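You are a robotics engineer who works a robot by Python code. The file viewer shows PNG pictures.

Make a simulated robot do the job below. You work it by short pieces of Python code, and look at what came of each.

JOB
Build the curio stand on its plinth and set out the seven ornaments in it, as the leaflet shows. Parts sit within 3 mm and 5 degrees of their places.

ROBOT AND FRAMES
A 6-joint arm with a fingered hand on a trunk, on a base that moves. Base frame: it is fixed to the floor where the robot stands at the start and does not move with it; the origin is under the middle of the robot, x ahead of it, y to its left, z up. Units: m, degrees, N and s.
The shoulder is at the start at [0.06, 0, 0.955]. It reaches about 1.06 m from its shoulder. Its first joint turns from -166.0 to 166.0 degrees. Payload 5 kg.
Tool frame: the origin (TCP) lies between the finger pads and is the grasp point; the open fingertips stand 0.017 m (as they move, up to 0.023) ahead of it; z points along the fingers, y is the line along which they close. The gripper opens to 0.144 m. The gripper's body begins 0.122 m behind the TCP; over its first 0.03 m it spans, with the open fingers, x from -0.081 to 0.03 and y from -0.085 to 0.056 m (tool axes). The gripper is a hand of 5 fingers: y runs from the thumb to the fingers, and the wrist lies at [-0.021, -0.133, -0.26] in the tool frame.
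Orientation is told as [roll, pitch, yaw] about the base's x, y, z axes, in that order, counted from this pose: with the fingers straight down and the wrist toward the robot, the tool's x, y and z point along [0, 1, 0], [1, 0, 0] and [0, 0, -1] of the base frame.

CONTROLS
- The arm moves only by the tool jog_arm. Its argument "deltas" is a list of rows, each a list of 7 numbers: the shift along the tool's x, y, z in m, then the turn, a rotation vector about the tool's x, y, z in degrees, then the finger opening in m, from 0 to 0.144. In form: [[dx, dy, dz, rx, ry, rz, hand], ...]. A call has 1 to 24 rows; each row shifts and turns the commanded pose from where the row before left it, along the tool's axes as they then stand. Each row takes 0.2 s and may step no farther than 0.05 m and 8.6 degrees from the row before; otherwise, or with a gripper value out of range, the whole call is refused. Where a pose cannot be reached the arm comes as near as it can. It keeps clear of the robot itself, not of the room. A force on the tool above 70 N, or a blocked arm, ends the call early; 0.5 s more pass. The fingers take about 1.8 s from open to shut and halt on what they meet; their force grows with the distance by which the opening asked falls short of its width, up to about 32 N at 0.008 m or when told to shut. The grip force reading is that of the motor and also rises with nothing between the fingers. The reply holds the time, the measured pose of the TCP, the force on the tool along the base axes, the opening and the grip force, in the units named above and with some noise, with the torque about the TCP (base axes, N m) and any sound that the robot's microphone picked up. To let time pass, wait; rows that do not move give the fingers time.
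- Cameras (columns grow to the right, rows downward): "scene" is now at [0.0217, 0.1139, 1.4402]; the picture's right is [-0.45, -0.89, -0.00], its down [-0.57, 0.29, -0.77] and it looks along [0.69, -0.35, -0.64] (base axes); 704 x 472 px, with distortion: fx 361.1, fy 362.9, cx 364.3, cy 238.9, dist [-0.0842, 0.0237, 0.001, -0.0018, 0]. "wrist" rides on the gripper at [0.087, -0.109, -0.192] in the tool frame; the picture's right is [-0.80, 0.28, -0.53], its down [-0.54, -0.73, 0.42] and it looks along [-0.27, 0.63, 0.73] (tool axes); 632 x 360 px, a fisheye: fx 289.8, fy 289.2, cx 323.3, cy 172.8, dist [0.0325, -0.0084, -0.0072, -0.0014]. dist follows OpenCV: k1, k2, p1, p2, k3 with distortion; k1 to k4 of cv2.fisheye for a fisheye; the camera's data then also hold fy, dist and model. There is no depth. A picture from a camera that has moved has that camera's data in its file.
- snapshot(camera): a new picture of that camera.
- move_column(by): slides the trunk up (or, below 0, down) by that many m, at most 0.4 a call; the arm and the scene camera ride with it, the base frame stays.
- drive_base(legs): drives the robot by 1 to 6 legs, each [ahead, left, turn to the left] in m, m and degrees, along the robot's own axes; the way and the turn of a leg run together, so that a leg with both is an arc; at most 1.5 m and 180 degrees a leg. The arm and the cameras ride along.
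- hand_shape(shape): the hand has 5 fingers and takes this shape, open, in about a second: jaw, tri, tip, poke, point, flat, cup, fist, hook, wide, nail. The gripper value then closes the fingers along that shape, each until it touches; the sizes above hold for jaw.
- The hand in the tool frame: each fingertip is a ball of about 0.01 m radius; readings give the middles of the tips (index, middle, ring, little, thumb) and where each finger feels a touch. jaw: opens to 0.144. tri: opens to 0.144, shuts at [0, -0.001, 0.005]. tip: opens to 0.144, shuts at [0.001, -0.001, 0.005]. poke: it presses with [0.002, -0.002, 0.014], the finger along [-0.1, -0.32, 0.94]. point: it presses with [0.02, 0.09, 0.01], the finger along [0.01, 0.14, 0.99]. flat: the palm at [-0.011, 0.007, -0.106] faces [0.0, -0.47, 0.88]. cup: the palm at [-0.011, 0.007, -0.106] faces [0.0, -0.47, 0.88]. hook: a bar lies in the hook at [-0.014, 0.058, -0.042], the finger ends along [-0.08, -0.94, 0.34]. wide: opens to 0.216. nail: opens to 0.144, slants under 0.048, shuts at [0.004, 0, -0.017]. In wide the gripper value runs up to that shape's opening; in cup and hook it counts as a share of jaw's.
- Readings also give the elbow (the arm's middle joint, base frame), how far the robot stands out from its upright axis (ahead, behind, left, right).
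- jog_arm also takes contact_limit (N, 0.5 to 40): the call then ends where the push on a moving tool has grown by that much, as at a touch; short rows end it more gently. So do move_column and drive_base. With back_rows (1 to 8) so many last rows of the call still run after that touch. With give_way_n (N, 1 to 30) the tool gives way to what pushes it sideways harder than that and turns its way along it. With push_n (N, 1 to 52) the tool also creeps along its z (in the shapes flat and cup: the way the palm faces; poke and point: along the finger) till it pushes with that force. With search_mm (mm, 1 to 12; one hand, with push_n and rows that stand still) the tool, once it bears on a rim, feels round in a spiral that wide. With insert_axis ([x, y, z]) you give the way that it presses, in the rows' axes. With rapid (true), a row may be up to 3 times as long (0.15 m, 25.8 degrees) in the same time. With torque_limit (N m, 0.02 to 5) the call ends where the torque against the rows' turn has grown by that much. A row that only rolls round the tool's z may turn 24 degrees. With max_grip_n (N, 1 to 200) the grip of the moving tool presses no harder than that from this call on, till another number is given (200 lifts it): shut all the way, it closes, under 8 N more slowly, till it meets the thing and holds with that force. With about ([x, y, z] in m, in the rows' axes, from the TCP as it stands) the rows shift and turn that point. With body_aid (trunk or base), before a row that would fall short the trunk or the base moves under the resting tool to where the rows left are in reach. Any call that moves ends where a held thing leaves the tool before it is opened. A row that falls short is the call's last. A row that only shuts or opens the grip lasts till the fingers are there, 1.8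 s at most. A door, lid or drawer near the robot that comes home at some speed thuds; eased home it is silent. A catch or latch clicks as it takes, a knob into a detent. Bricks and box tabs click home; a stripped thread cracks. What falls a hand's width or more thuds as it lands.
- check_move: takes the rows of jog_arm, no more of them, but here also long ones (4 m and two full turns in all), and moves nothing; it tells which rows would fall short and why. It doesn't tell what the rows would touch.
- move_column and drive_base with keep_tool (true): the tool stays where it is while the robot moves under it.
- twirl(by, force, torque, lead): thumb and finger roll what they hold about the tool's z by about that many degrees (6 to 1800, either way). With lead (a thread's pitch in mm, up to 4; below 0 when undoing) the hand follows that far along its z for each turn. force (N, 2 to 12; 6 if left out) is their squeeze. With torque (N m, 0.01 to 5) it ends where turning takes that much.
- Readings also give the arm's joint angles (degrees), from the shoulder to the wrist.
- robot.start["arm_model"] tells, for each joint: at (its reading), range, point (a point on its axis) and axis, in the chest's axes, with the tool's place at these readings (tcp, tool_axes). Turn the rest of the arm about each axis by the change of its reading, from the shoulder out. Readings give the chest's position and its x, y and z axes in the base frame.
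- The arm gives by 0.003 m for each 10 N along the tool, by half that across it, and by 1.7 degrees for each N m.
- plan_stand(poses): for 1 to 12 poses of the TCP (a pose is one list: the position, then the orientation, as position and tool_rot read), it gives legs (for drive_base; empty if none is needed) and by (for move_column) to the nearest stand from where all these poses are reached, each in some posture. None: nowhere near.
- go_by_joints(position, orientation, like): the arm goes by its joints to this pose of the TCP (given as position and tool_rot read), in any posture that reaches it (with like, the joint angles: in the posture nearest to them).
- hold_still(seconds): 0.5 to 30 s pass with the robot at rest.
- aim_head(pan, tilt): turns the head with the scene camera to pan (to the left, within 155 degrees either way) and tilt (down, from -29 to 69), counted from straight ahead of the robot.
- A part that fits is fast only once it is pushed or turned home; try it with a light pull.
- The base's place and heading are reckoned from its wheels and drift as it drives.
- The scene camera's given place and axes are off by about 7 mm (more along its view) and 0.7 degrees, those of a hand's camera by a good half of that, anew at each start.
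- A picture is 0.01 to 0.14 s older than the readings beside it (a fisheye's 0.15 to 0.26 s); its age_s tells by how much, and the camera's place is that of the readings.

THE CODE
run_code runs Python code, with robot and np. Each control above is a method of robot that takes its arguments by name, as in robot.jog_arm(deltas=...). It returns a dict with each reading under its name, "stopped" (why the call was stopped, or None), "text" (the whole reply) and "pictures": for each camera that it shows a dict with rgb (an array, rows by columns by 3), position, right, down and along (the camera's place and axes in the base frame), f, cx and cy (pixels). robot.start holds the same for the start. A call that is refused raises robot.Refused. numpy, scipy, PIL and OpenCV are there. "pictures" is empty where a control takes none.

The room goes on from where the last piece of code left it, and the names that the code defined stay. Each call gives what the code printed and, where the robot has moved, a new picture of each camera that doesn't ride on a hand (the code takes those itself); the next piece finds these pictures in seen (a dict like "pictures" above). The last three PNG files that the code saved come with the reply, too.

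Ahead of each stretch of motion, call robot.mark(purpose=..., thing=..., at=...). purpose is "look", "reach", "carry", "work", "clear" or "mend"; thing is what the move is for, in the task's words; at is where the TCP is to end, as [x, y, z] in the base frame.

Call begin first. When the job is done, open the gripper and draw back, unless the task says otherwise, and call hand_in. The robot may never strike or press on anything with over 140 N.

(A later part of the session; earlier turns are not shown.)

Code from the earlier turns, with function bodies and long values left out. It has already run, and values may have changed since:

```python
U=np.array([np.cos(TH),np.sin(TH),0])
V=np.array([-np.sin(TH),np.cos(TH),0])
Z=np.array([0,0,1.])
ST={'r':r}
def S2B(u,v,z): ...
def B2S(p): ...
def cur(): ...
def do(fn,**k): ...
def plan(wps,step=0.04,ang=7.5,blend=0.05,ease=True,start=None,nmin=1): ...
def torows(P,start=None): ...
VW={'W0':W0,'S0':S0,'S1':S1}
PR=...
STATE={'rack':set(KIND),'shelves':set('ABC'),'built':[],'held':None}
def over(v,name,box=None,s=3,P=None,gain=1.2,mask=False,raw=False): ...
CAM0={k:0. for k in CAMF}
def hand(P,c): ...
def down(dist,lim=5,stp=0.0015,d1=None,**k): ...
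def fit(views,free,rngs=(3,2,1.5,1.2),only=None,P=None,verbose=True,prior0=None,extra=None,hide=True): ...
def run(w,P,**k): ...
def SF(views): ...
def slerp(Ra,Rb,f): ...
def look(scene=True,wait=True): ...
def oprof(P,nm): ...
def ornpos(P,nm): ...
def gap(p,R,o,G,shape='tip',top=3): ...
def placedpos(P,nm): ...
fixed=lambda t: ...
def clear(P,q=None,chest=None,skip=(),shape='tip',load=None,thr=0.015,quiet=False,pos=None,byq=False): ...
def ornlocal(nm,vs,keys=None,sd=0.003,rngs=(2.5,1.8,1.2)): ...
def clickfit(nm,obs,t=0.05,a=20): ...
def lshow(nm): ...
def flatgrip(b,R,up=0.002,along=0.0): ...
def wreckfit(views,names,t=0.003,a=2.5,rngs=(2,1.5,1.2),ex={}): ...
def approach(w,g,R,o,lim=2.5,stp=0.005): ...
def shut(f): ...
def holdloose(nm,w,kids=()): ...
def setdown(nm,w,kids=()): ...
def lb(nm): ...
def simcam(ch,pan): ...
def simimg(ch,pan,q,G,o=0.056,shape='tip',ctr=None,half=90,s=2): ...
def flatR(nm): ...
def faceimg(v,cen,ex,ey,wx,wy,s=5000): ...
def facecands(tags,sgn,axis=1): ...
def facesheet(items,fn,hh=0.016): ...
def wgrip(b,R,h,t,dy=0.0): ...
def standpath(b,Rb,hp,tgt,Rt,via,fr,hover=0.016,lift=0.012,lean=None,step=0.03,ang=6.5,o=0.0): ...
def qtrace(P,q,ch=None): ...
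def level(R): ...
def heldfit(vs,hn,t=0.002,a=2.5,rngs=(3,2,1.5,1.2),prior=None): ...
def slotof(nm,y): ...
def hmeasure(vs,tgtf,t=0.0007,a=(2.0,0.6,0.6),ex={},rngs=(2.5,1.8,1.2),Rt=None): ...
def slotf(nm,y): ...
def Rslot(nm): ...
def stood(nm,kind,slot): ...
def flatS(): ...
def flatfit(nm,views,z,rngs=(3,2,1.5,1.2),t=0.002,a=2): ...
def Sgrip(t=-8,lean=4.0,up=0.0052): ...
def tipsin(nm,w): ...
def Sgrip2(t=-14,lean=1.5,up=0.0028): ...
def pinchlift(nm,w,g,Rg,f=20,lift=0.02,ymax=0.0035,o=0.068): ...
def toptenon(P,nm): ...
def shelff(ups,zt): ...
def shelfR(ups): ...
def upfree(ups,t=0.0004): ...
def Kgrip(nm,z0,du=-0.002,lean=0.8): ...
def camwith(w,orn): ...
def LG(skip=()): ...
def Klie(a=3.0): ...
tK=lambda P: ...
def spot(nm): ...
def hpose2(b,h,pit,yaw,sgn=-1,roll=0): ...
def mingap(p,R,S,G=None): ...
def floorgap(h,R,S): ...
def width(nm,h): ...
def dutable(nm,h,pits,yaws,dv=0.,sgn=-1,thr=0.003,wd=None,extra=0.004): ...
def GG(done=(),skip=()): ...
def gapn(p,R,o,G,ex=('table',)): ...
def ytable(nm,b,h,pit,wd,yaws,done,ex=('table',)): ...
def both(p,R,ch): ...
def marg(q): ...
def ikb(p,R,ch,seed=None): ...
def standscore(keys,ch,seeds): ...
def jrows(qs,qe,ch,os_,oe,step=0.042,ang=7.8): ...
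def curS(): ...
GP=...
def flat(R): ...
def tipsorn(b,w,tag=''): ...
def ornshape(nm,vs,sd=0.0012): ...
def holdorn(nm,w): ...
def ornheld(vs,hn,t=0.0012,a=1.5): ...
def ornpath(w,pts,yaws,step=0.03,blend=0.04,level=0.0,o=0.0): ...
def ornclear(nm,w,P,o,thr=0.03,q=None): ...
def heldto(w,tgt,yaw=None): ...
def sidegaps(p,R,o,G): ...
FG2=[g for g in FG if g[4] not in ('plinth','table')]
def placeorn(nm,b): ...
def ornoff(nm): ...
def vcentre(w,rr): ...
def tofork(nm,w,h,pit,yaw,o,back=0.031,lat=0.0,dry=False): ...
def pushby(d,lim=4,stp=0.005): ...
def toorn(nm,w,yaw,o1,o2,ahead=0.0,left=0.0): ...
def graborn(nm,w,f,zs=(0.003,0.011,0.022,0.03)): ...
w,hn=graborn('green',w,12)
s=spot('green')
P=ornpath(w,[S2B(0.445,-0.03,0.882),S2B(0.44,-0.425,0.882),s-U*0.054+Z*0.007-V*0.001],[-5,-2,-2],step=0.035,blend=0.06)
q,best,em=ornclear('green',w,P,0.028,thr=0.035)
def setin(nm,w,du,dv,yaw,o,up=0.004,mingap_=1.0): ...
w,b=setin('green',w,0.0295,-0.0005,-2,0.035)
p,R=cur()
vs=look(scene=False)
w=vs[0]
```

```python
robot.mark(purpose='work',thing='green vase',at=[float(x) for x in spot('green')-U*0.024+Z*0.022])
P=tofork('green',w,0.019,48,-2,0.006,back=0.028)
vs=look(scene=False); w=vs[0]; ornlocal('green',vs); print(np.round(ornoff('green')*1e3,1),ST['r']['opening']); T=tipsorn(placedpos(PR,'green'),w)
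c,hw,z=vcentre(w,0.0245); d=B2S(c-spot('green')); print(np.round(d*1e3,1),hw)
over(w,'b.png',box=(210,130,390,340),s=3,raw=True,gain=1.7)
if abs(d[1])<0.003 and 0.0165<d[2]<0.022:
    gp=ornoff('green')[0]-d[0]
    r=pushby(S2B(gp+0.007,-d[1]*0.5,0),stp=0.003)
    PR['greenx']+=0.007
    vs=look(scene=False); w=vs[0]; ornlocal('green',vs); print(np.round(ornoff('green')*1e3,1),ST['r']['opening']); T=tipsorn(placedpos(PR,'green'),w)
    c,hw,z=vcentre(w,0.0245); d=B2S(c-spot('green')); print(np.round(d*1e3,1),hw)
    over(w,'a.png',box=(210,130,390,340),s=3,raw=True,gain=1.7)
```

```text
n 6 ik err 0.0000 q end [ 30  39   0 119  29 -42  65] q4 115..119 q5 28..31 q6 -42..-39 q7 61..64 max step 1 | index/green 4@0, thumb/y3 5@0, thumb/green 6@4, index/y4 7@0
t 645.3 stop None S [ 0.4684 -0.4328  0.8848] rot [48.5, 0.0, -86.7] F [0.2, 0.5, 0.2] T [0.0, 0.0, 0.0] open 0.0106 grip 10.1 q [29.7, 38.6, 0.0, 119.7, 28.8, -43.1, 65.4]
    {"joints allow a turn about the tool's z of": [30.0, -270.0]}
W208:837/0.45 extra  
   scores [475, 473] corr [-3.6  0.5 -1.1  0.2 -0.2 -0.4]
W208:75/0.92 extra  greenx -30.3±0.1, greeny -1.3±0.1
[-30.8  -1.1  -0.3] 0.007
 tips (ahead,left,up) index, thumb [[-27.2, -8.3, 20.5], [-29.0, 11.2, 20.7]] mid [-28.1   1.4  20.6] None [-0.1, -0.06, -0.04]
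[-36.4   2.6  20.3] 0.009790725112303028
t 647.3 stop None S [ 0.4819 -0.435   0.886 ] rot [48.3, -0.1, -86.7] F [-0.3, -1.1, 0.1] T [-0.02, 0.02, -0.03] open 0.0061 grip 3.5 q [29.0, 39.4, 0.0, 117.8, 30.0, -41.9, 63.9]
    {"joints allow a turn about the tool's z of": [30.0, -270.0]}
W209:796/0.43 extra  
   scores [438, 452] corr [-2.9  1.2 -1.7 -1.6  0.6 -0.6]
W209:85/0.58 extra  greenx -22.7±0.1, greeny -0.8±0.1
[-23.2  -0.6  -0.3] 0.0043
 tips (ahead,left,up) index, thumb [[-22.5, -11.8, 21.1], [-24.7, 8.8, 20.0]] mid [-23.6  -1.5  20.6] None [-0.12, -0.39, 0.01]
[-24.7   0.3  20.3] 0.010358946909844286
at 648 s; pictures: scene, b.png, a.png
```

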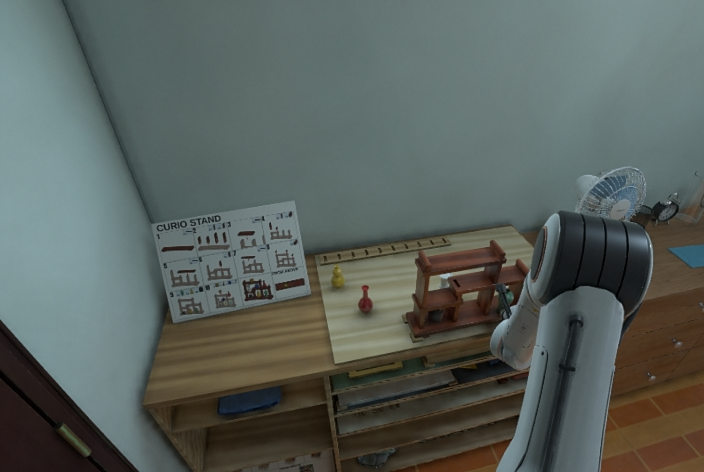

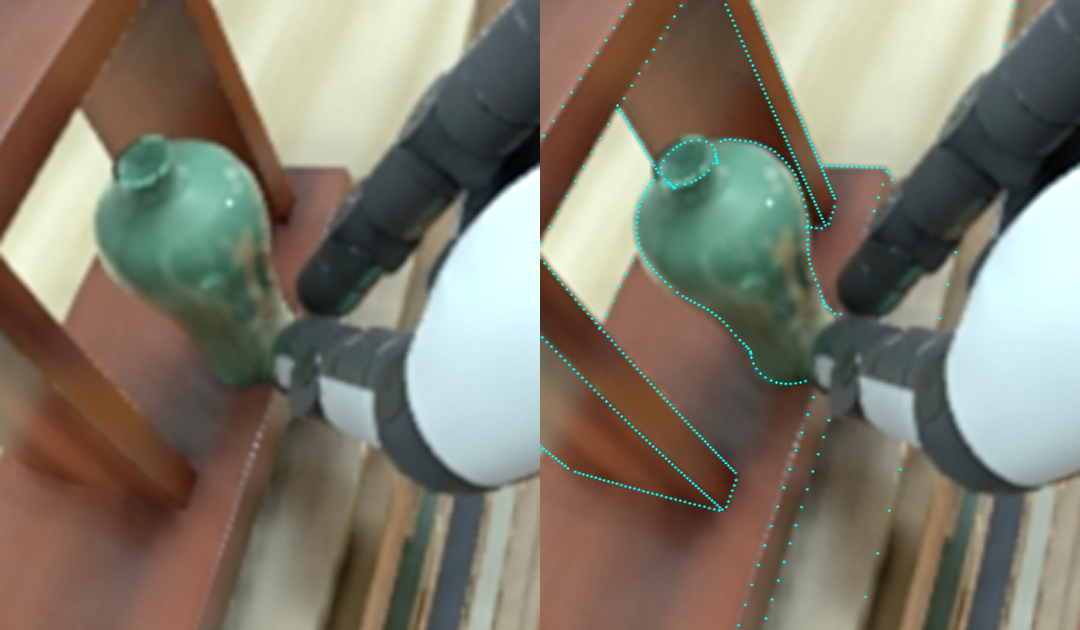

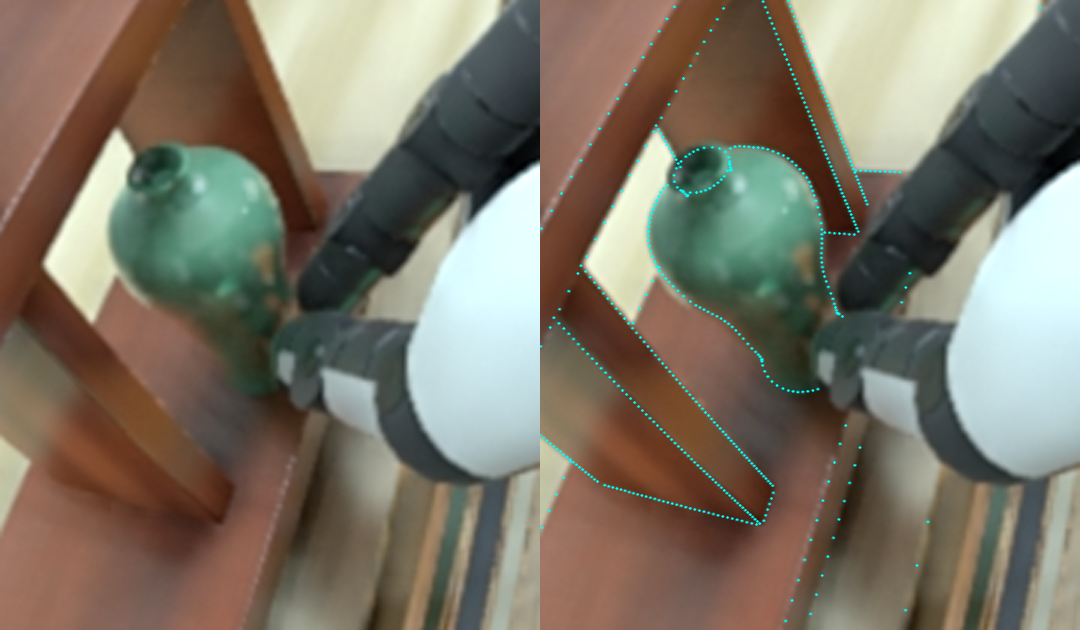

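```python
def pushstep(nm,du,dv,rr,box=(230,150,370,320),stp=0.004):
    global w,vs
    r=pushby(S2B(du,dv,0),stp=stp)
    PR[nm+'x']+=du; PR[nm+'y']+=dv
    vs=look(); w=vs[0]; ornlocal(nm,vs); print('ornament off',np.round(ornoff(nm)*1e3,1),ST['r']['opening']); T=tipsorn(placedpos(PR,nm),w)
    c,hw,z=vcentre(w,rr); d=B2S(c-spot(nm)); print('by fork',np.round(d*1e3,1),hw)
    over(w,'a.png',box=box,s=4,raw=True,gain=2.0)
pushstep('green',0.0185,0.0,0.0245)
```

```text
t 649.1 stop None S [ 0.5014 -0.4359  0.885 ] rot [48.3, -0.1, -86.7] F [0.3, -0.5, 0.7] T [0.01, 0.01, -0.02] open 0.0081 grip 0.1 q [27.8, 40.7, 0.0, 114.9, 32.0, -40.4, 61.8]
    {"joints allow a turn about the tool's z of": [20.0, -270.0]}
W210:776/0.35 extra  
   scores [433, 425] corr [-2.8  0.8 -0.6  0.3  0.3 -0.5]
W210:46/0.80 S210:11/0.75 extra  greenx -5.5±0.3, greeny -1.7±0.2
ornament off [-6.  -1.5 -0.3] 0.0081
 tips (ahead,left,up) index, thumb [[-21.3, -14.2, 19.3], [-22.9, 14.1, 19.3]] mid [-22.1  -0.1  19.3] None [-0.4, 0.39, -0.16]
by fork [-8.1 -0.4 19. ] 0.014171514016056395
at 650 s; pictures: scene, a.png
```

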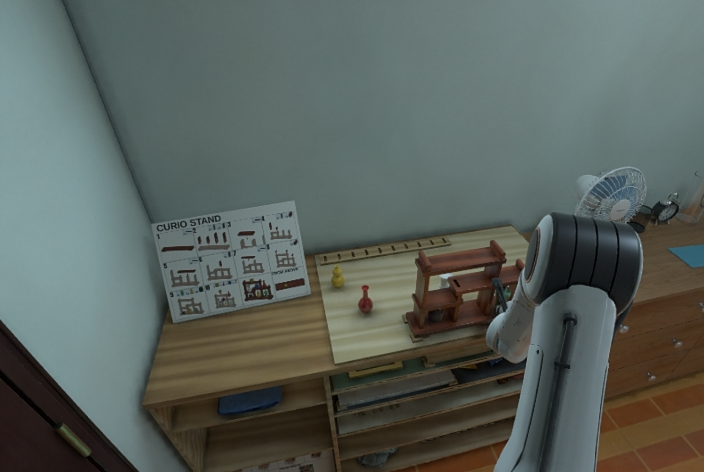

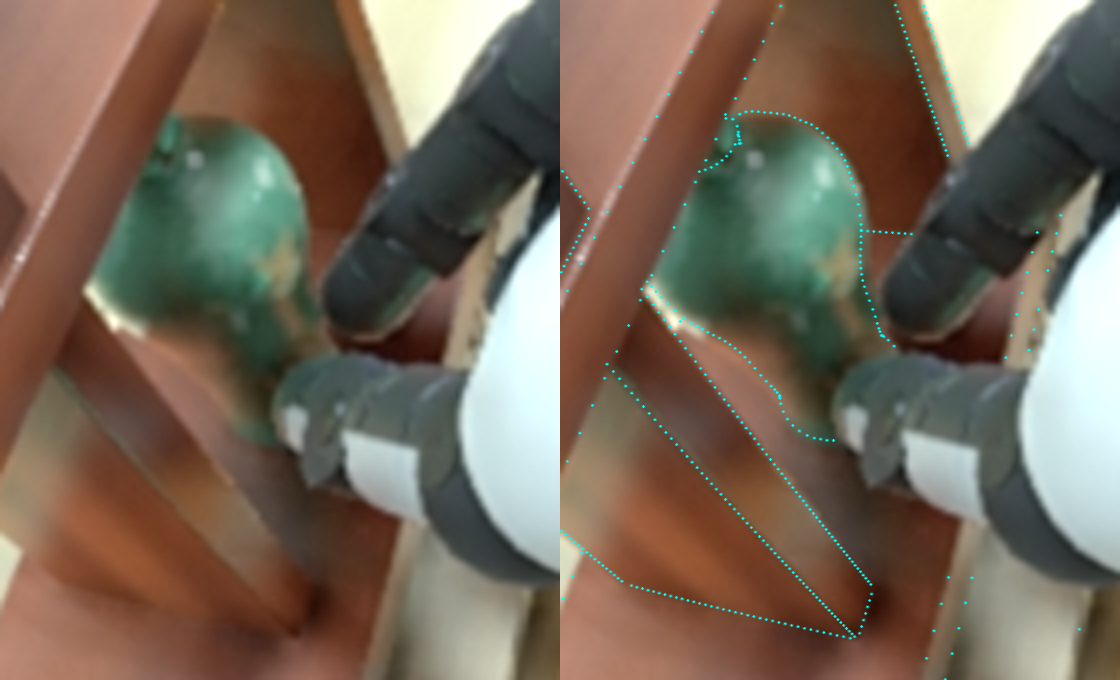

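```python
pushstep('green',0.0065,0.0006,0.0245,stp=0.003)
```

```text
t 650.6 stop None S [ 0.5071 -0.4353  0.8876] rot [48.3, -0.1, -86.7] F [-1.2, 0.1, 0.1] T [0.03, -0.02, 0.0] open 0.0081 grip 0.0 q [27.3, 41.0, 0.0, 114.0, 33.1, -39.8, 60.9]
    {"joints allow a turn about the tool's z of": [20.0, -270.0]}
W211:775/0.34 extra  
   scores [402, 431] corr [-2.9  2.8 -0.2 -1.   0.2  0.2]
W211:43/0.54 S211:9/0.31 extra  greenx -0.5±0.2, greeny -0.3±0.3
ornament off [-1.  -0.1 -0.3] 0.0081
 tips (ahead,left,up) index, thumb [[-19.6, -14.5, 19.9], [-21.2, 13.8, 20.0]] mid [-20.4  -0.3  19.9] None [-0.06, 0.13, -0.03]
by fork [-1.4  0.7 19.7] 0.014171519400849854
at 651 s; pictures: scene, a.png
```

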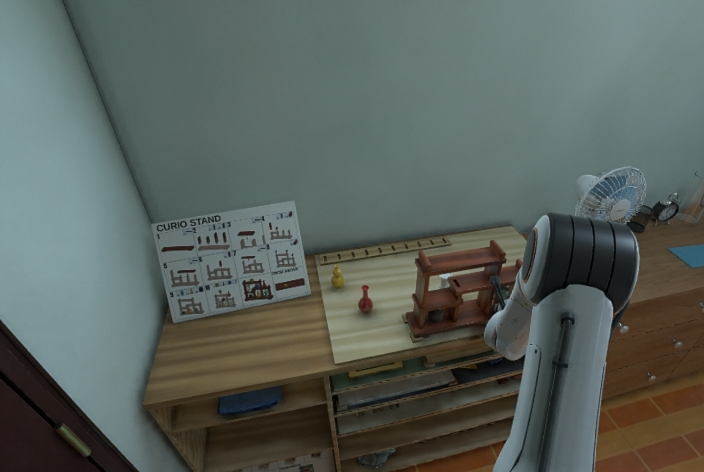

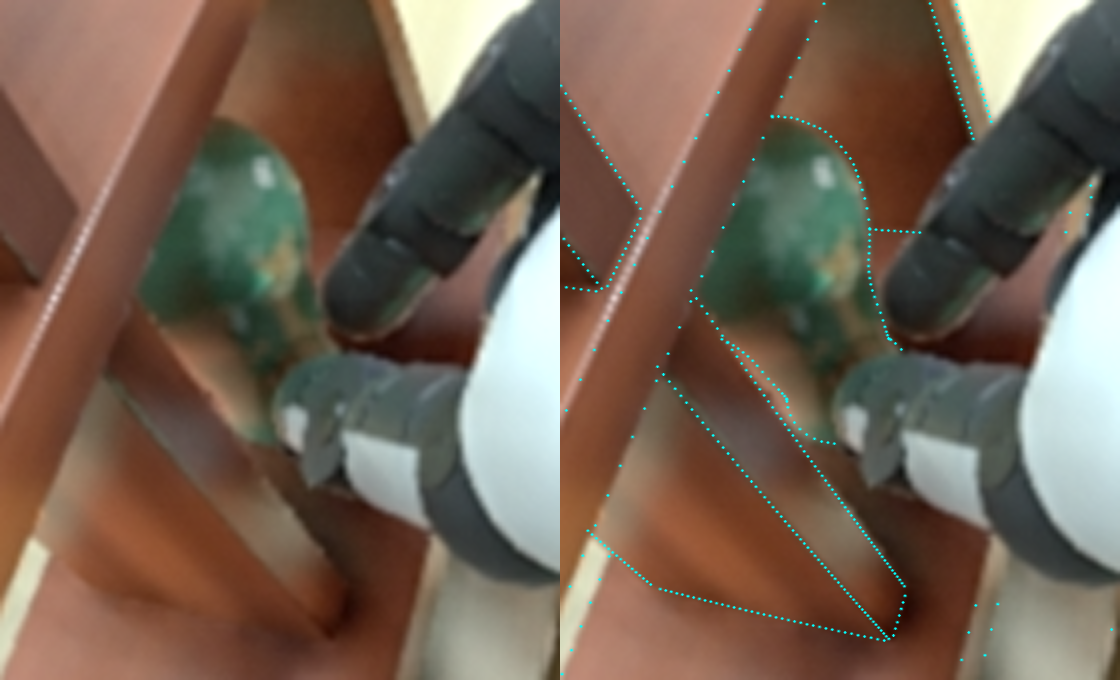

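```python
def goto(nm_from,nm,w,P,n1=3,thr=0.03,minc=0.006,at=None):
    q,best,em=clear(P[1:],thr=thr)
    assert em<1e-3 and min([v[0] for v in best.values()]+[1])>minc
    robot.mark(purpose='clear',thing=nm_from,at=[float(x) for x in P[n1-1][0]])
    rows=torows(P,start=hand(PR,VW[w]))
    ck=robot.check_move(deltas=rows[:24])['text']; assert ck.startswith('every row'),ck
    r=do(robot.jog_arm,deltas=rows[:n1])
    robot.mark(purpose='reach',thing=nm,at=[float(x) for x in (P[-1][0] if at is None else at)])
    return run(P[n1-1][:2],P[n1:])
ph,Rh=hand(PR,VW[w]); gG,RG=hpose2(ornpos(PR,'gourd'),*GP['gourd'],-22)
hv=gG-flat(RG)*0.045+Z*0.006; ST['o']=0.006
P=[(ph-U*0.004,Rh,0.006)]+plan([(ph-U*0.075+Z*0.008,Rh,0.006),(S2B(0.43,-0.12,0.93),slerp(Rh,RG,0.3),0.03),(S2B(0.53,0.075,0.93),RG,0.05),(hv,RG,0.05)],start=(ph-U*0.004,Rh),step=0.04,blend=0.06)
q,best,em=clear(P[1:],thr=0.035); clear([(gG,RG,0.046)],q,thr=0.035); print(len(P))
```

```text
n 21 ik err 0.0000 q end [-28  71   0  55 136 -86  35] q4 54..139 q5 26..136 q6 -87..-40 q7 35..67 max step 9 | thumb/plinth 8@0, index/plinth 10@0, thumb/green 19@0, index/green 21@0, thumb/y3 23@0, little/table 23@20, index/y4 24@0, index/red 28@19, thumb/gourd 32@20, thumb/table 32@0, index/gourd 33@20, index/table 35@0
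n 1 ik err 0.0000 q end [-26  80   0  38 137 -87  28] q4 38..38 q5 137..137 q6 -87..-87 q7 27..27 max step 0 | thumb/gourd 11@0, index/gourd 11@0, little/table 17@0, middle/gourd 28@0, thumb/leaflet 30@0, thumb/table 33@0, ring/table 34@0
22
at 651 s; pictures: none, as the robot has not moved
```

```python
r=goto('green vase','gourd vase',w,P,at=gG)
vs=look(); w=vs[0]
ornshape('gourd',['W186','S189','S190','W201',w])
fit([vs[1],'S201'],{**SF([vs[1],'S201'])},rngs=(2,1.5,1.2),prior0=CAM0,only=fixed)
over(w,'a.png',s=2,gain=1.4); over(vs[1],'b.png',box=(400,270,540,350),s=8,gain=2.0)
```

```text
n 21 ik err 0.0000 q end [-28  71   0  55 136 -86  35] q4 54..139 q5 26..136 q6 -87..-40 q7 35..67 max step 9 | thumb/plinth 8@0, index/plinth 10@0, thumb/green 19@0, index/green 21@0, thumb/y3 23@0, little/table 23@20, index/y4 24@0, index/red 28@19
t 652.3 stop None S [ 0.4452 -0.4306  0.8907] rot [48.4, -0.1, -86.7] F [-0.2, 0.7, 0.3] T [-0.01, 0.01, -0.01] open 0.0081 grip 0.0 q [31.4, 36.1, 0.0, 123.9, 26.4, -44.7, 67.5]
    {"joints allow a turn about the tool's z of": [30.0, -270.0]}
t 657.2 stop None S [0.7104 0.0274 0.8911] rot [56.1, -0.1, -106.7] F [-0.6, 1.1, -0.4] T [-0.03, 0.0, 0.0] open 0.0506 grip 0.1 q [-28.3, 71.4, 0.0, 55.2, 135.6, -86.4, 36.0]
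    {"joints allow a turn about the tool's z of": [50.0, -200.0]}
W212:574/0.36 extra  
   scores [392, 390] corr [-2.3  3.1  0.7 -0.3  0.8 -1. ]
W186:75/0.34 S189:89/0.29 S190:88/0.17 W201:121/0.41 W212:95/0.31 extra  gourdr0 12.8±0.5, gourdr1 17.3±0.4, gourdr2 20.2±0.2, gourdr3 20.6±0.2, gourdr4 19.8±0.2, gourdr5 14.9±0.4, gourdr6 8.7±0.8, gourdr7 10.5±0.2, gourdr8 14.1±0.1, gourdr9 13.7±0.2, gourdr10 8.7±0.2, gourdr11 4.9±0.2, gourdr12 4.9±0.2, gourdr13 6.3±0.1, gourdH 85.7±0.1, gourdu 757.4±0.1, gourdv 5.3±0.1
S212:763/0.23 S201:743/0.23 extra
at 658 s; pictures: scene, a.png, b.png
```

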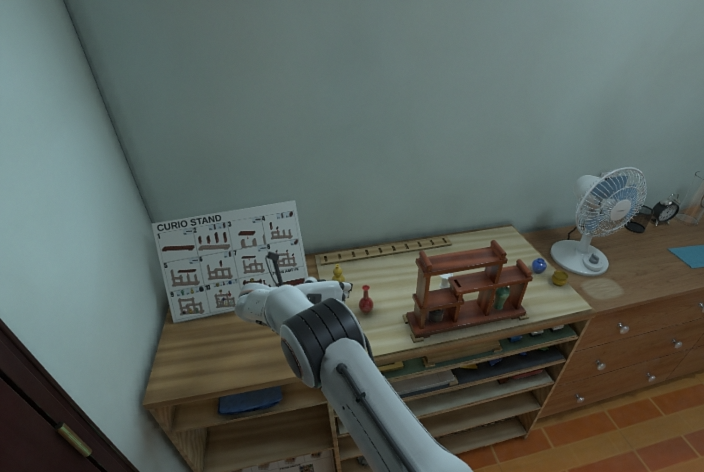

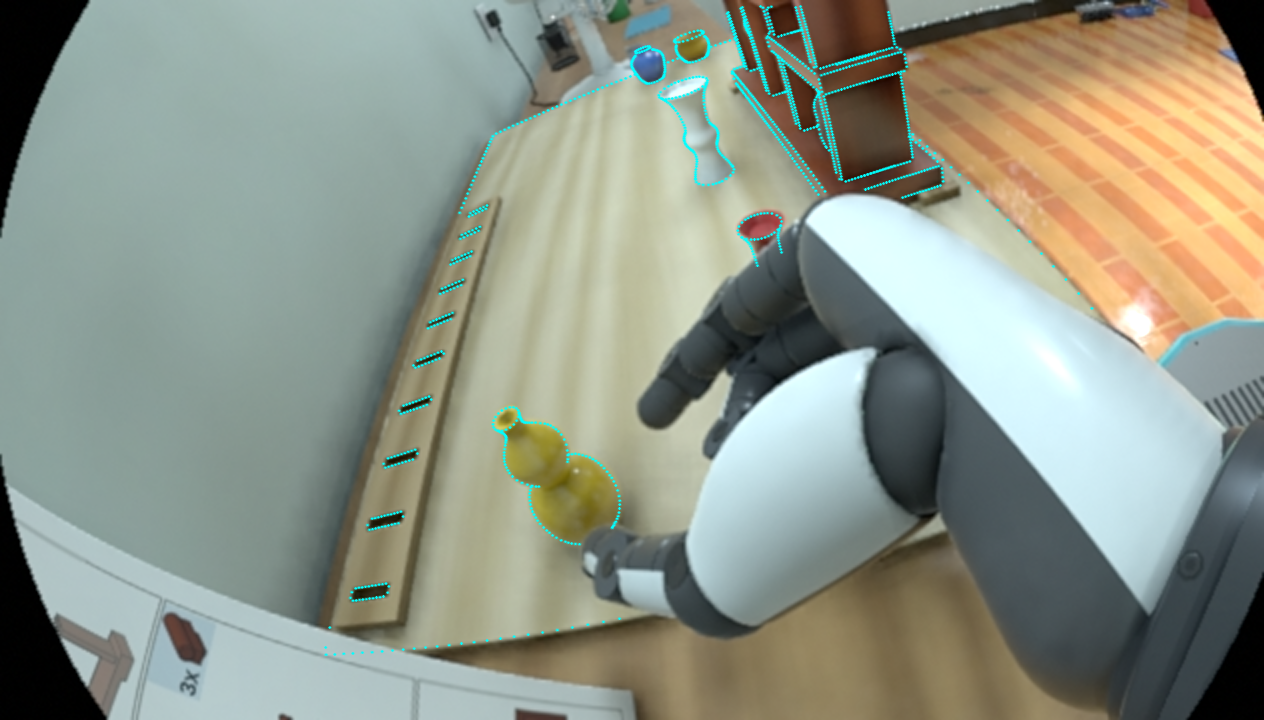

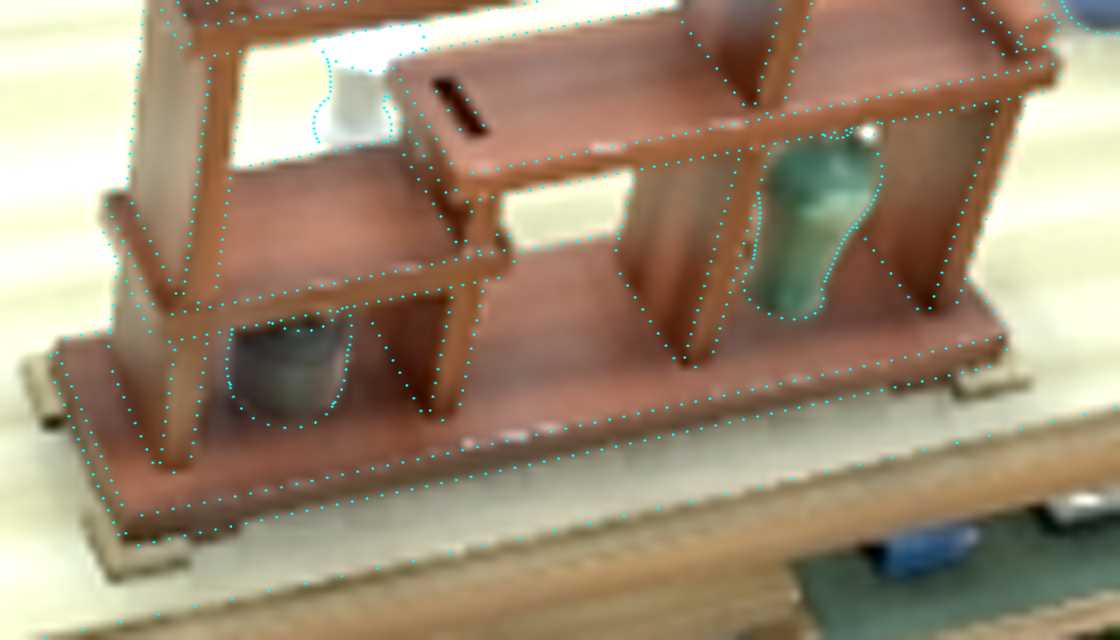

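```python
pr=oprof(PR,'gourd'); zz=np.linspace(0,pr[-1,0],200); rr=np.interp(zz,pr[:,0],pr[:,1])
print([(round(z*1e3),round(1e3*max((rr+np.sqrt(np.maximum(0,0.0092**2-(zz-z)**2)))[np.abs(zz-z)<0.0092]),1)) for z in np.arange(0.042,0.053,0.001)])
GP['gourd']=(0.048,56)
w,T=toorn('gourd',w,-22,0.046,0.040,ahead=0.0)
over(w,'a.png',box=(230,150,390,320),s=4,raw=True,gain=1.5)
```

```text
[(42, np.float64(23.7)), (43, np.float64(22.9)), (44, np.float64(22.2)), (45, np.float64(21.3)), (46, np.float64(20.0)), (47, np.float64(19.6)), (48, np.float64(20.1)), (49, np.float64(20.6)), (50, np.float64(21.0)), (51, np.float64(21.4)), (52, np.float64(21.8))]
n 5 ik err 0.0000 q end [-25  79   0  40 137 -87  28] q4 40..54 q5 135..136 q6 -86..-86 q7 28..34 max step 4 | thumb/gourd 9@4, index/gourd 9@4
t 659.2 stop None S [0.7531 0.0081 0.8909] rot [56.0, -0.2, -106.8] F [0.2, 0.1, 0.6] T [-0.02, 0.04, -0.01] open 0.0394 grip 0.1 q [-25.6, 79.5, 0.0, 39.4, 136.9, -87.3, 27.9]
    {"joints allow a turn about the tool's z of": [40.0, -190.0]}
W213:626/0.38 extra  
   scores [419, 417] corr [-3.7  5.   1.5 -0.6  0.6 -1.2]
W213:63/0.35 extra  gourdu 757.3±0.1, gourdv 5.3±0.1
 tips (ahead,left,up) index, thumb [[2.4, -31.9, 48.0], [0.8, 29.7, 48.4]] mid [ 1.6 -1.1 48.2] None [0.18, -0.2, 0.25]
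at 660 s; pictures: scene, a.png
```

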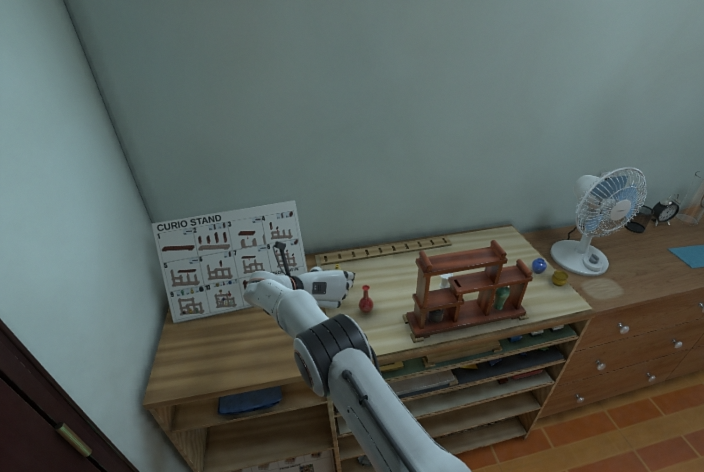

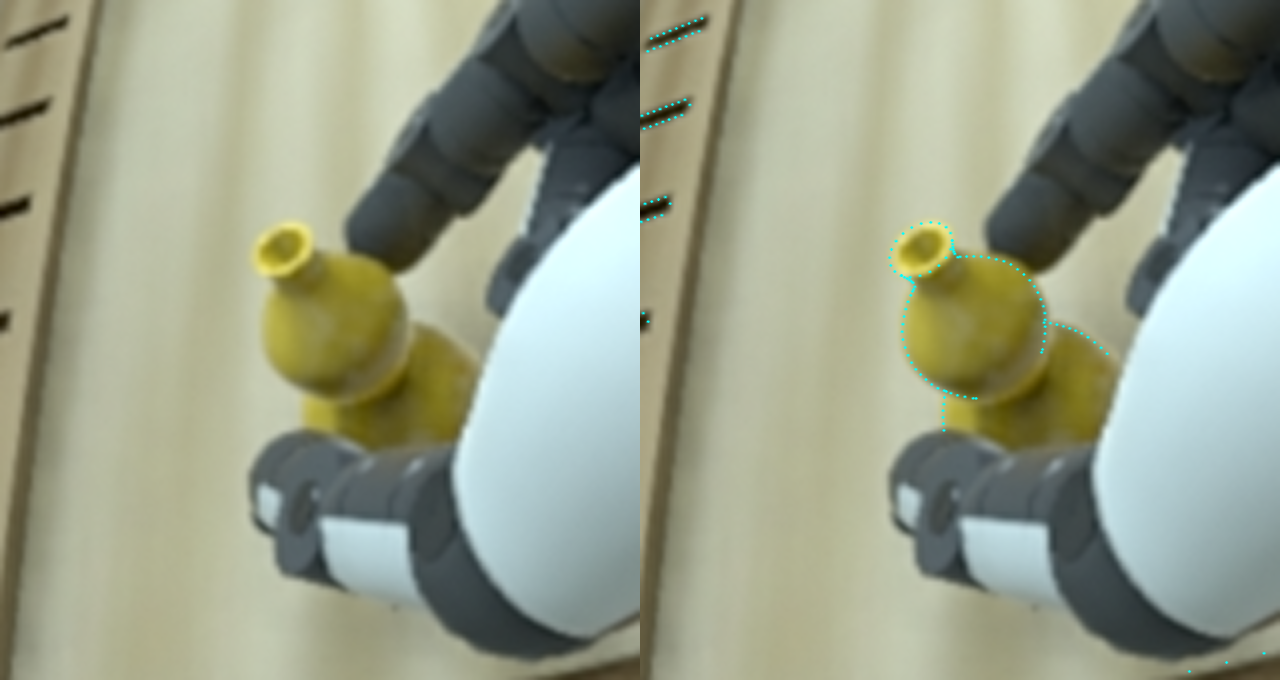

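```python
def nudge(w,T,up=0.0,k=1.0):
    p,R=cur(); f=flat(R); m=T.mean(0); q=p-k*(f*m[0]+np.cross(Z,f)*m[1])+Z*up
    return do(robot.jog_arm,deltas=torows([(q,R,ST['o'])]))
nudge(w,T,k=0.8)
w,hn=graborn('gourd',w,10)
over(w,'a.png',box=(230,150,390,320),s=4,raw=True,gain=1.5)
s=spot('gourd')
o_=ST['r']['opening']+0.010
for du in (0.024,0.026,0.028):
    for yaw in (-4,-2,0):
        print(du,yaw,[ (dv,[float(x) for x in sidegaps(*heldto(w,s-U*du+V*dv*1e-3,yaw),o_,FG2)]) for dv in (-2,-1,0)])
```

```text
t 660.2 stop None S [0.7512 0.0111 0.8918] rot [56.1, -0.2, -106.6] F [0.1, 0.1, -0.5] T [-0.03, 0.0, 0.0] open 0.0405 grip 0.2 q [-25.8, 79.3, 0.0, 39.8, 136.8, -87.3, 28.1]
    {"joints allow a turn about the tool's z of": [40.0, -190.0]}
t 661.7 stop None S [0.7514 0.0106 0.8908] rot [56.0, -0.2, -106.7] F [0.1, 0.0, -1.7] T [0.0, -0.01, -0.02] open 0.0204 grip 9.6 q [-25.8, 79.4, 0.0, 39.6, 136.9, -87.3, 28.1]
    {'mean force': [-0.18, -0.1, 0.05], 'touch': [[0.0042, 0.0108, 0.0041], None, None, None, [0.0021, -0.0133, 0.0017]], "joints allow a turn about the tool's z of": [40.0, -190.0]}
   tips [[0.0022, 0.0168, 0.0044], [-0.0123, -0.005, -0.0725], [-0.0356, -0.0099, -0.0834], [-0.0515, -0.0122, -0.0929], [0.0001, -0.0221, 0.0044]] [('touch', [[0.0042, 0.0108, 0.0041], None, None, None, [0.0021, -0.0133, 0.0017]])]
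t 662.9 stop None S [0.7508 0.0098 0.9207] rot [56.0, -0.2, -106.7] F [-0.2, -0.1, -0.4] T [0.01, 0.01, -0.03] open 0.0184 grip 9.8 q [-25.7, 75.3, 0.0, 42.9, 137.3, -87.6, 27.4]
    {'touch': [[0.0035, 0.0099, 0.0042], None, None, None, [0.0017, -0.0142, 0.0017]], "joints allow a turn about the tool's z of": [40.0, -190.0]}
W214:702/0.39 extra  
   scores [373, 472] corr [-3.6  4.3 -0.4  0.1  1.4 -2.3]
W214:60/0.59 extra  g19x -0.1±0.3, g19y -0.8±0.5, g19z 0.7±0.5, g19u_a 0.64±0.34, g19v_a 0.57±0.44
  base at [755.9   6.3 871.1] tilt (about u,v) [0.7 0.6] open 0.0184 [[0.0049, 0.01, 0.0043], None, None, None, [0.0018, -0.014, 0.0015]] [-0.07, 0.36, -0.84]
 tips (ahead,left,up) index, thumb [[2.8, -19.1, 48.2], [1.0, 20.4, 47.8]] mid [ 1.9  0.7 48. ] [[0.0049, 0.01, 0.0043], None, None, None, [0.0018, -0.014, 0.0015]] [-0.07, 0.36, -0.84]
0.024 -4 [(-2, [1.7, 0.7, 37.8]), (-1, [1.6, 1.5, 38.1]), (0, [1.0, 2.4, 38.5])]
0.024 -2 [(-2, [2.6, -0.2, 36.3]), (-1, [2.5, 0.7, 36.7]), (0, [2.3, 1.4, 37.0])]
0.024 0 [(-2, [3.5, -1.0, 34.9]), (-1, [3.4, -0.4, 35.2]), (0, [3.2, 0.1, 35.5])]
0.026 -4 [(-2, [3.0, 1.9, 39.7]), (-1, [3.0, 2.7, 40.0]), (0, [2.5, 3.5, 40.3])]
0.026 -2 [(-2, [4.0, 0.9, 38.3]), (-1, [3.9, 1.7, 38.6]), (0, [3.3, 2.6, 38.9])]
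0.026 0 [(-2, [5.0, 0.0, 36.8]), (-1, [4.9, 0.9, 37.1]), (0, [4.3, 1.7, 37.4])]
0.028 -4 [(-2, [4.5, 3.4, 41.5]), (-1, [4.4, 4.0, 41.9]), (0, [3.6, 4.8, 42.2])]
0.028 -2 [(-2, [5.5, 2.3, 40.2]), (-1, [5.3, 3.0, 40.5]), (0, [4.5, 3.8, 40.8])]
0.028 0 [(-2, [6.6, 1.3, 38.8]), (-1, [6.2, 2.0, 39.0]), (0, [5.5, 2.8, 39.3])]
at 663 s; pictures: scene, a.png
```

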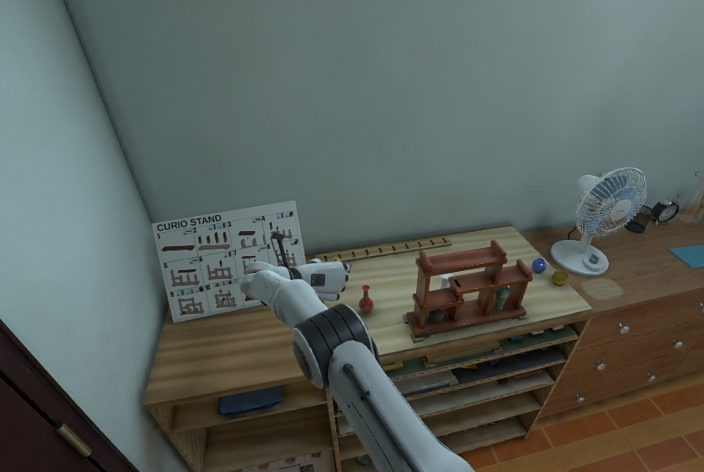

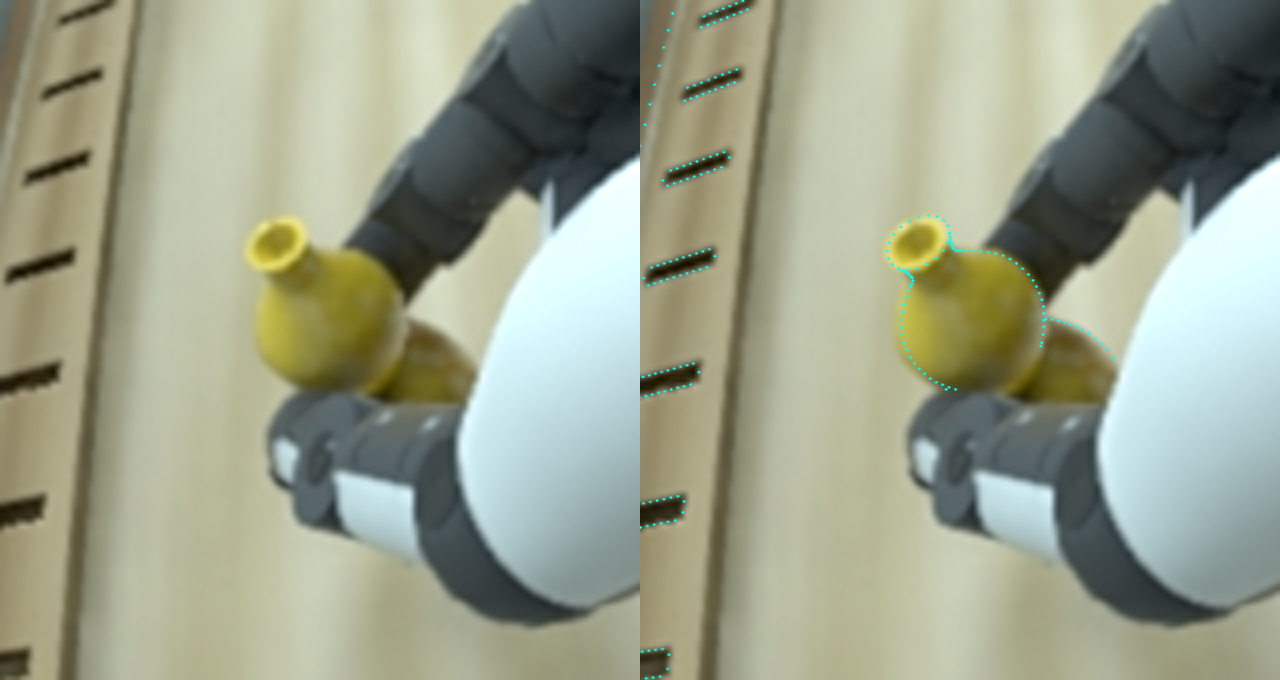

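```python
P=ornpath(w,[S2B(0.60,0.055,0.885),S2B(0.445,-0.04,0.885),S2B(0.44,-0.325,0.882),s-U*0.056+Z*0.008],[-20,-8,-3,-3],step=0.035,blend=0.07)
q,best,em=ornclear('gourd',w,P,0.02,thr=0.035)
if em<1e-3 and min(v[0] for v in best.values())>0.005 and min(v[0] for k,v in best.items() if k[1]!='plinth')>0.015:
    robot.mark(purpose='carry',thing='gourd vase',at=[float(x) for x in P[-1][0]+U*0.03-Z*0.008])
    r=run(w,P)
    vs=look(); w=vs[0]; b,Rb=ornheld(vs,hn,t=0.0007,a=1.5); print(np.round(B2S(b-s)*1e3,1))
    over(w,'a.png',s=2,gain=1.4)
```

```text
n 20 ik err 0.0000 q end [ 19  33   0 130  41 -56  75] q4 50..141 q5 40..136 q6 -86..-56 q7 30..76 max step 11 | load/plinth 8@19, thumb/yC 18@19, thumb/y2 22@19, index/y3 24@19, load/yB 27@19, load/yC 30@19, thumb/yS 32@19, load/y2 32@19, load/y3 32@19, load/table 33@0, thumb/y2t 35@19
t 668.4 stop None S [ 0.476  -0.3378  0.9193] rot [56.0, -0.2, -87.4] F [-0.7, 0.0, -1.4] T [-0.01, 0.0, 0.01] open 0.0182 grip 10.3 q [18.3, 33.6, 0.0, 130.1, 41.2, -56.8, 75.1]
    {'touch': [[0.0041, 0.0093, 0.0037], None, None, None, [0.0036, -0.014, 0.0025]], "joints allow a turn about the tool's z of": [40.0, -280.0]}
W215:1027/0.41 extra  
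   scores [596, 597] corr [-3.6  1.1 -2.1  0.4  0.5 -0.4]
W215:65/0.34 S215:2/0.62 extra  g19x 0.4±0.2, g19y -1.7±0.3, g19z 1.1±0.3, g19u_a 1.74±0.38, g19v_a 1.02±0.31
  base at [ 480.2 -339.6  871. ] tilt (about u,v) [1.6 1.4] open 0.0182 [[0.0044, 0.0107, 0.004], None, None, None, [0.0031, -0.0139, 0.0022]] [0.07, -0.06, -0.74]
 tips (ahead,left,up) index, thumb [[2.6, -19.3, 47.7], [1.3, 18.8, 48.6]] mid [ 2.  -0.2 48.2] [[0.0044, 0.0107, 0.004], None, None, None, [0.0031, -0.0139, 0.0022]] [0.07, -0.06, -0.74]
[-52.7  -1.8   6.4]
at 669 s; pictures: scene, a.png
```

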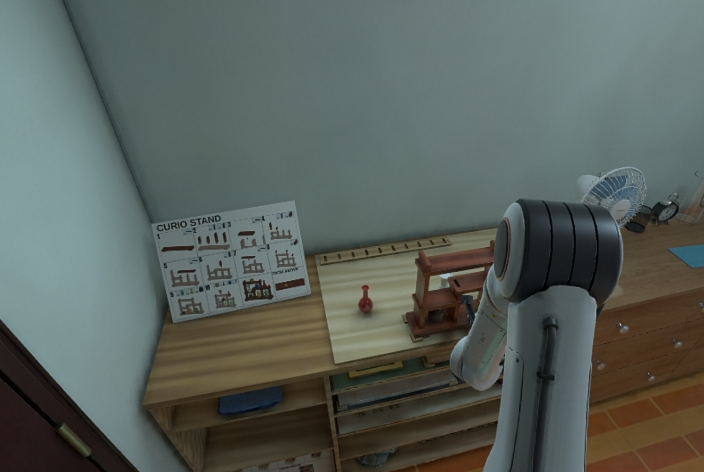

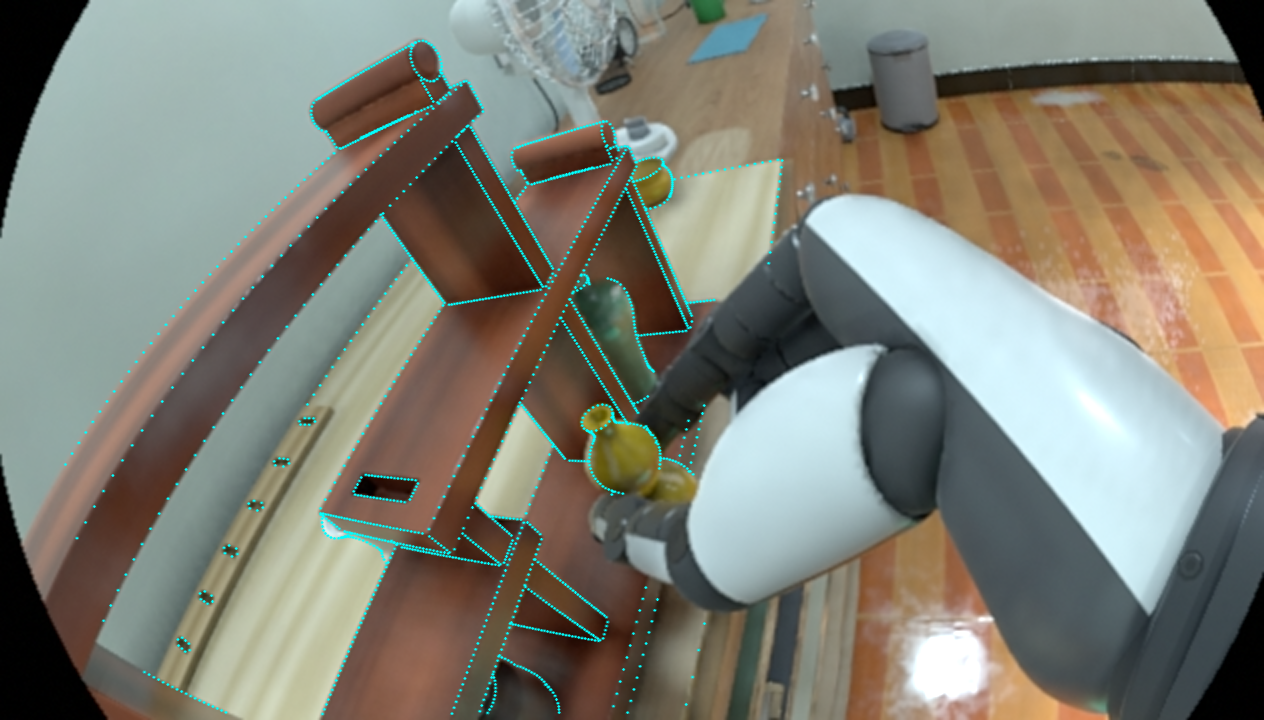

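```python
w,b=setin('gourd',w,0.028,0.0,-3,0.029)
over(w,'a.png',box=(230,150,390,340),s=4,raw=True,gain=1.7)
```

```text
planned gaps [4.0, 4.0, 41.6]
t 670.5 stop None S [ 0.5005 -0.3348  0.9197] rot [56.5, -0.3, -87.9] F [0.1, 0.8, -1.0] T [0.0, 0.01, 0.04] open 0.0182 grip 9.6 q [16.3, 35.6, 0.0, 126.4, 44.3, -55.9, 73.3]
    {'touch': [[0.0032, 0.0104, 0.0036], None, None, None, [0.0022, -0.0139, 0.002]], "joints allow a turn about the tool's z of": [40.0, -270.0]}
W216:998/0.38 extra  
   scores [590, 593] corr [-4.   2.7  0.  -0.4  0.3 -0.9]
W216:68/0.52 extra  g19x 0.4±0.2, g19y -1.7±0.2, g19z 1.1±0.2, g19u_a 1.49±0.33, g19v_a 0.97±0.28
  base at [ 504.5 -336.9  869.2] tilt (about u,v) [1.3 0.8] open 0.0182 [[0.0024, 0.0097, 0.004], None, None, None, [0.002, -0.0135, 0.0018]] [0.42, 0.11, -0.29]
 tips (ahead,left,up) index, thumb [[2.2, -19.0, 47.7], [0.9, 19.1, 48.6]] mid [ 1.6  0.  48.2] [[0.0024, 0.0097, 0.004], None, None, None, [0.002, -0.0135, 0.0018]] [0.42, 0.11, -0.29]
[-28.4   0.9   4.6] [2.3, 5.5, 42.9]
t 673.0 stop stopped in row 7: the force on the tool changed by as much as was asked; the commanded pose now lies on the row's line, as far along as the tool got S [ 0.5004 -0.3356  0.9136] rot [56.5, -0.3, -87.9] F [-0.1, 0.3, 0.1] T [-0.01, -0.02, 0.01] open 0.0185 grip 10.1 q [16.5, 36.6, 0.0, 125.9, 44.0, -56.4, 73.9]
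    {'touch': [[0.003, 0.0095, 0.0043], None, None, None, [0.0017, -0.0142, 0.0017]], "joints allow a turn about the tool's z of": [40.0, -270.0], 'stopped in row 7': "the force on the tool changed by as much as was asked; the commanded pose now lies on the row's line, as far along as the tool got"}
    moved [-0.1 -0.7 -6.2]
W217:1009/0.39 extra  
   scores [585, 588] corr [-3.6  2.8 -0.9  0.6  0.1  0.4]
W217:66/0.43 extra  g19x 0.1±0.2, g19y -1.4±0.2, g19z 1.1±0.2, g19u_a 0.42±0.32, g19v_a 2.51±0.29
  base at [ 503.6 -339.6  863.2] tilt (about u,v) [-0.1  2.1] open 0.0185 [[0.002, 0.0101, 0.0038], None, None, None, [0.0021, -0.0138, 0.0021]] [0.07, 0.27, 0.27]
 tips (ahead,left,up) index, thumb [[3.7, -18.0, 47.9], [1.8, 21.0, 47.5]] mid [ 2.8  1.5 47.7] [[0.002, 0.0101, 0.0038], None, None, None, [0.0021, -0.0138, 0.0021]] [0.07, 0.27, 0.27]
[-29.3  -1.8  -1.4] [4.6, 3.9, 41.8]
at 674 s; pictures: scene, a.png
```

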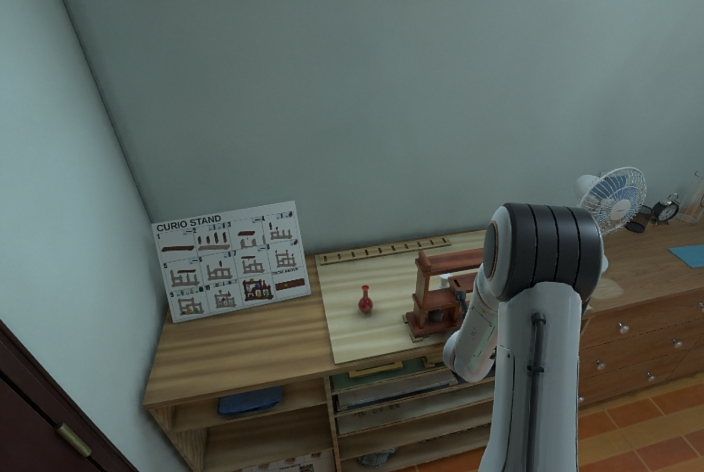

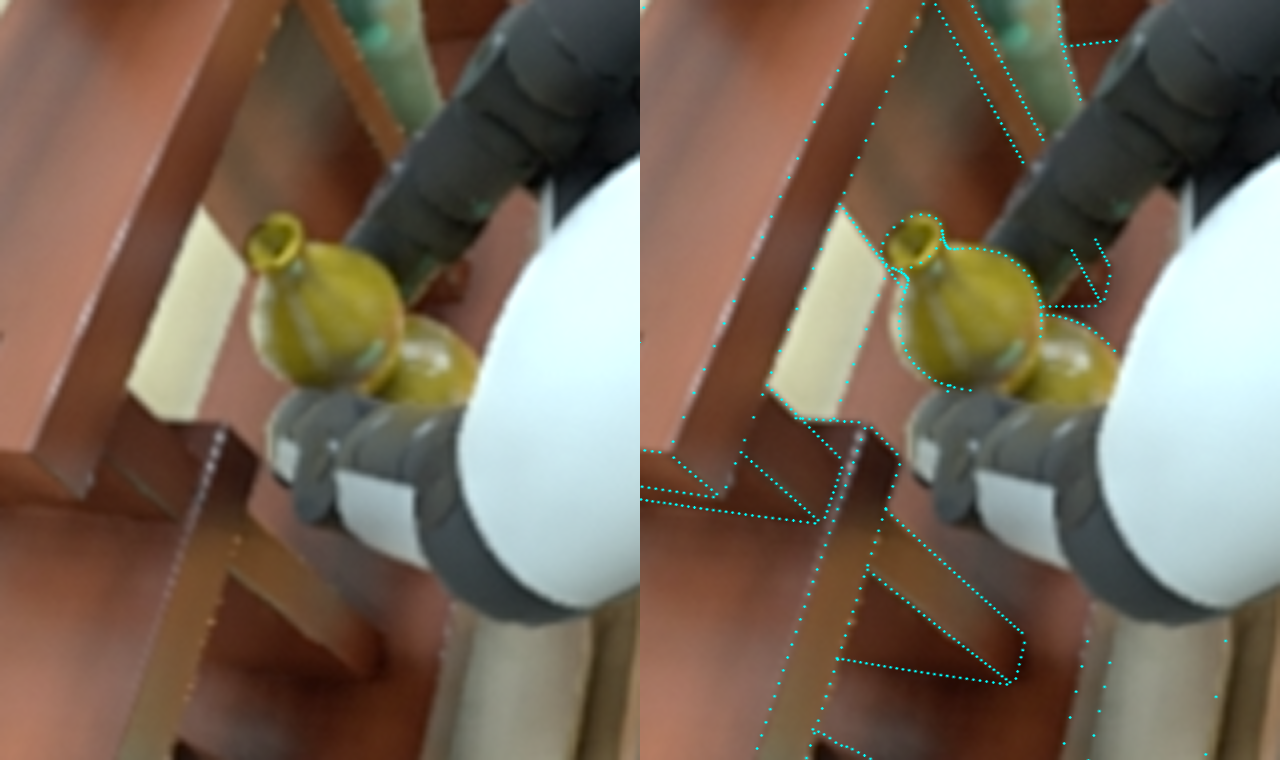

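```python
p,R=cur(); r=do(robot.jog_arm,deltas=torows([(p,R,0.029),(p,R,0.029)])); ST['o']=0.029
placeorn('gourd',b+U*0.0015)
vs=look(scene=False); w=vs[0]; ornlocal('gourd',vs); print(np.round(ornoff('gourd')*1e3,1),ST['r']['opening']); T=tipsorn(placedpos(PR,'gourd'),w)
over(w,'b.png',box=(230,150,390,340),s=3,raw=True,gain=1.7)
gE,RE=hpose2(spot('gourd')-U*0.0257,0.021,52,-2); clear([(gE,RE,0.010)],thr=0.025,skip=('gourd',))
P=tofork('gourd',w,0.0215,52,-2,0.011,back=0.034,dry=True)
```

```text
t 675.2 stop None S [ 0.5005 -0.3356  0.9135] rot [56.5, -0.3, -87.9] F [0.0, -0.8, 0.6] T [0.0, 0.01, 0.01] open 0.0297 grip 0.0 q [16.5, 36.7, 0.0, 125.9, 44.0, -56.5, 73.9]
    {'mean force': [-0.28, -0.04, 0.17], "joints allow a turn about the tool's z of": [40.0, -270.0]}
W218:1004/0.39 extra  
   scores [584, 586] corr [-3.8  2.7 -0.9  0.6  0.1  0.3]
W218:56/0.75 extra  gourdx -27.8±0.1, gourdy -1.8±0.1
[-28.   -1.4  -0.5] 0.0297
 tips (ahead,left,up) index, thumb [[2.4, -26.6, 45.1], [0.4, 25.1, 46.4]] mid [ 1.4 -0.7 45.7] None [-0.22, -0.25, -0.27]
n 1 ik err 0.0000 q end [ 17  39   0 123  43 -52  68] q4 123..123 q5 43..43 q6 -51..-51 q7 68..68 max step 0 | thumb/plinth 7@0, index/plinth 10@0, index/y3 10@0, thumb/y2 10@0, thumb/yC 23@0, thumb/y2b 25@0
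n 8 ik err 0.0000 q end [ 19  37   0 129  40 -55  72] q4 126..130 q5 40..43 q6 -58..-55 q7 72..76 max step 1 | thumb/gourd 4@0, index/gourd 4@0, index/y3 7@0, thumb/y2 7@0, thumb/yC 9@0
at 676 s; pictures: scene, b.png
```

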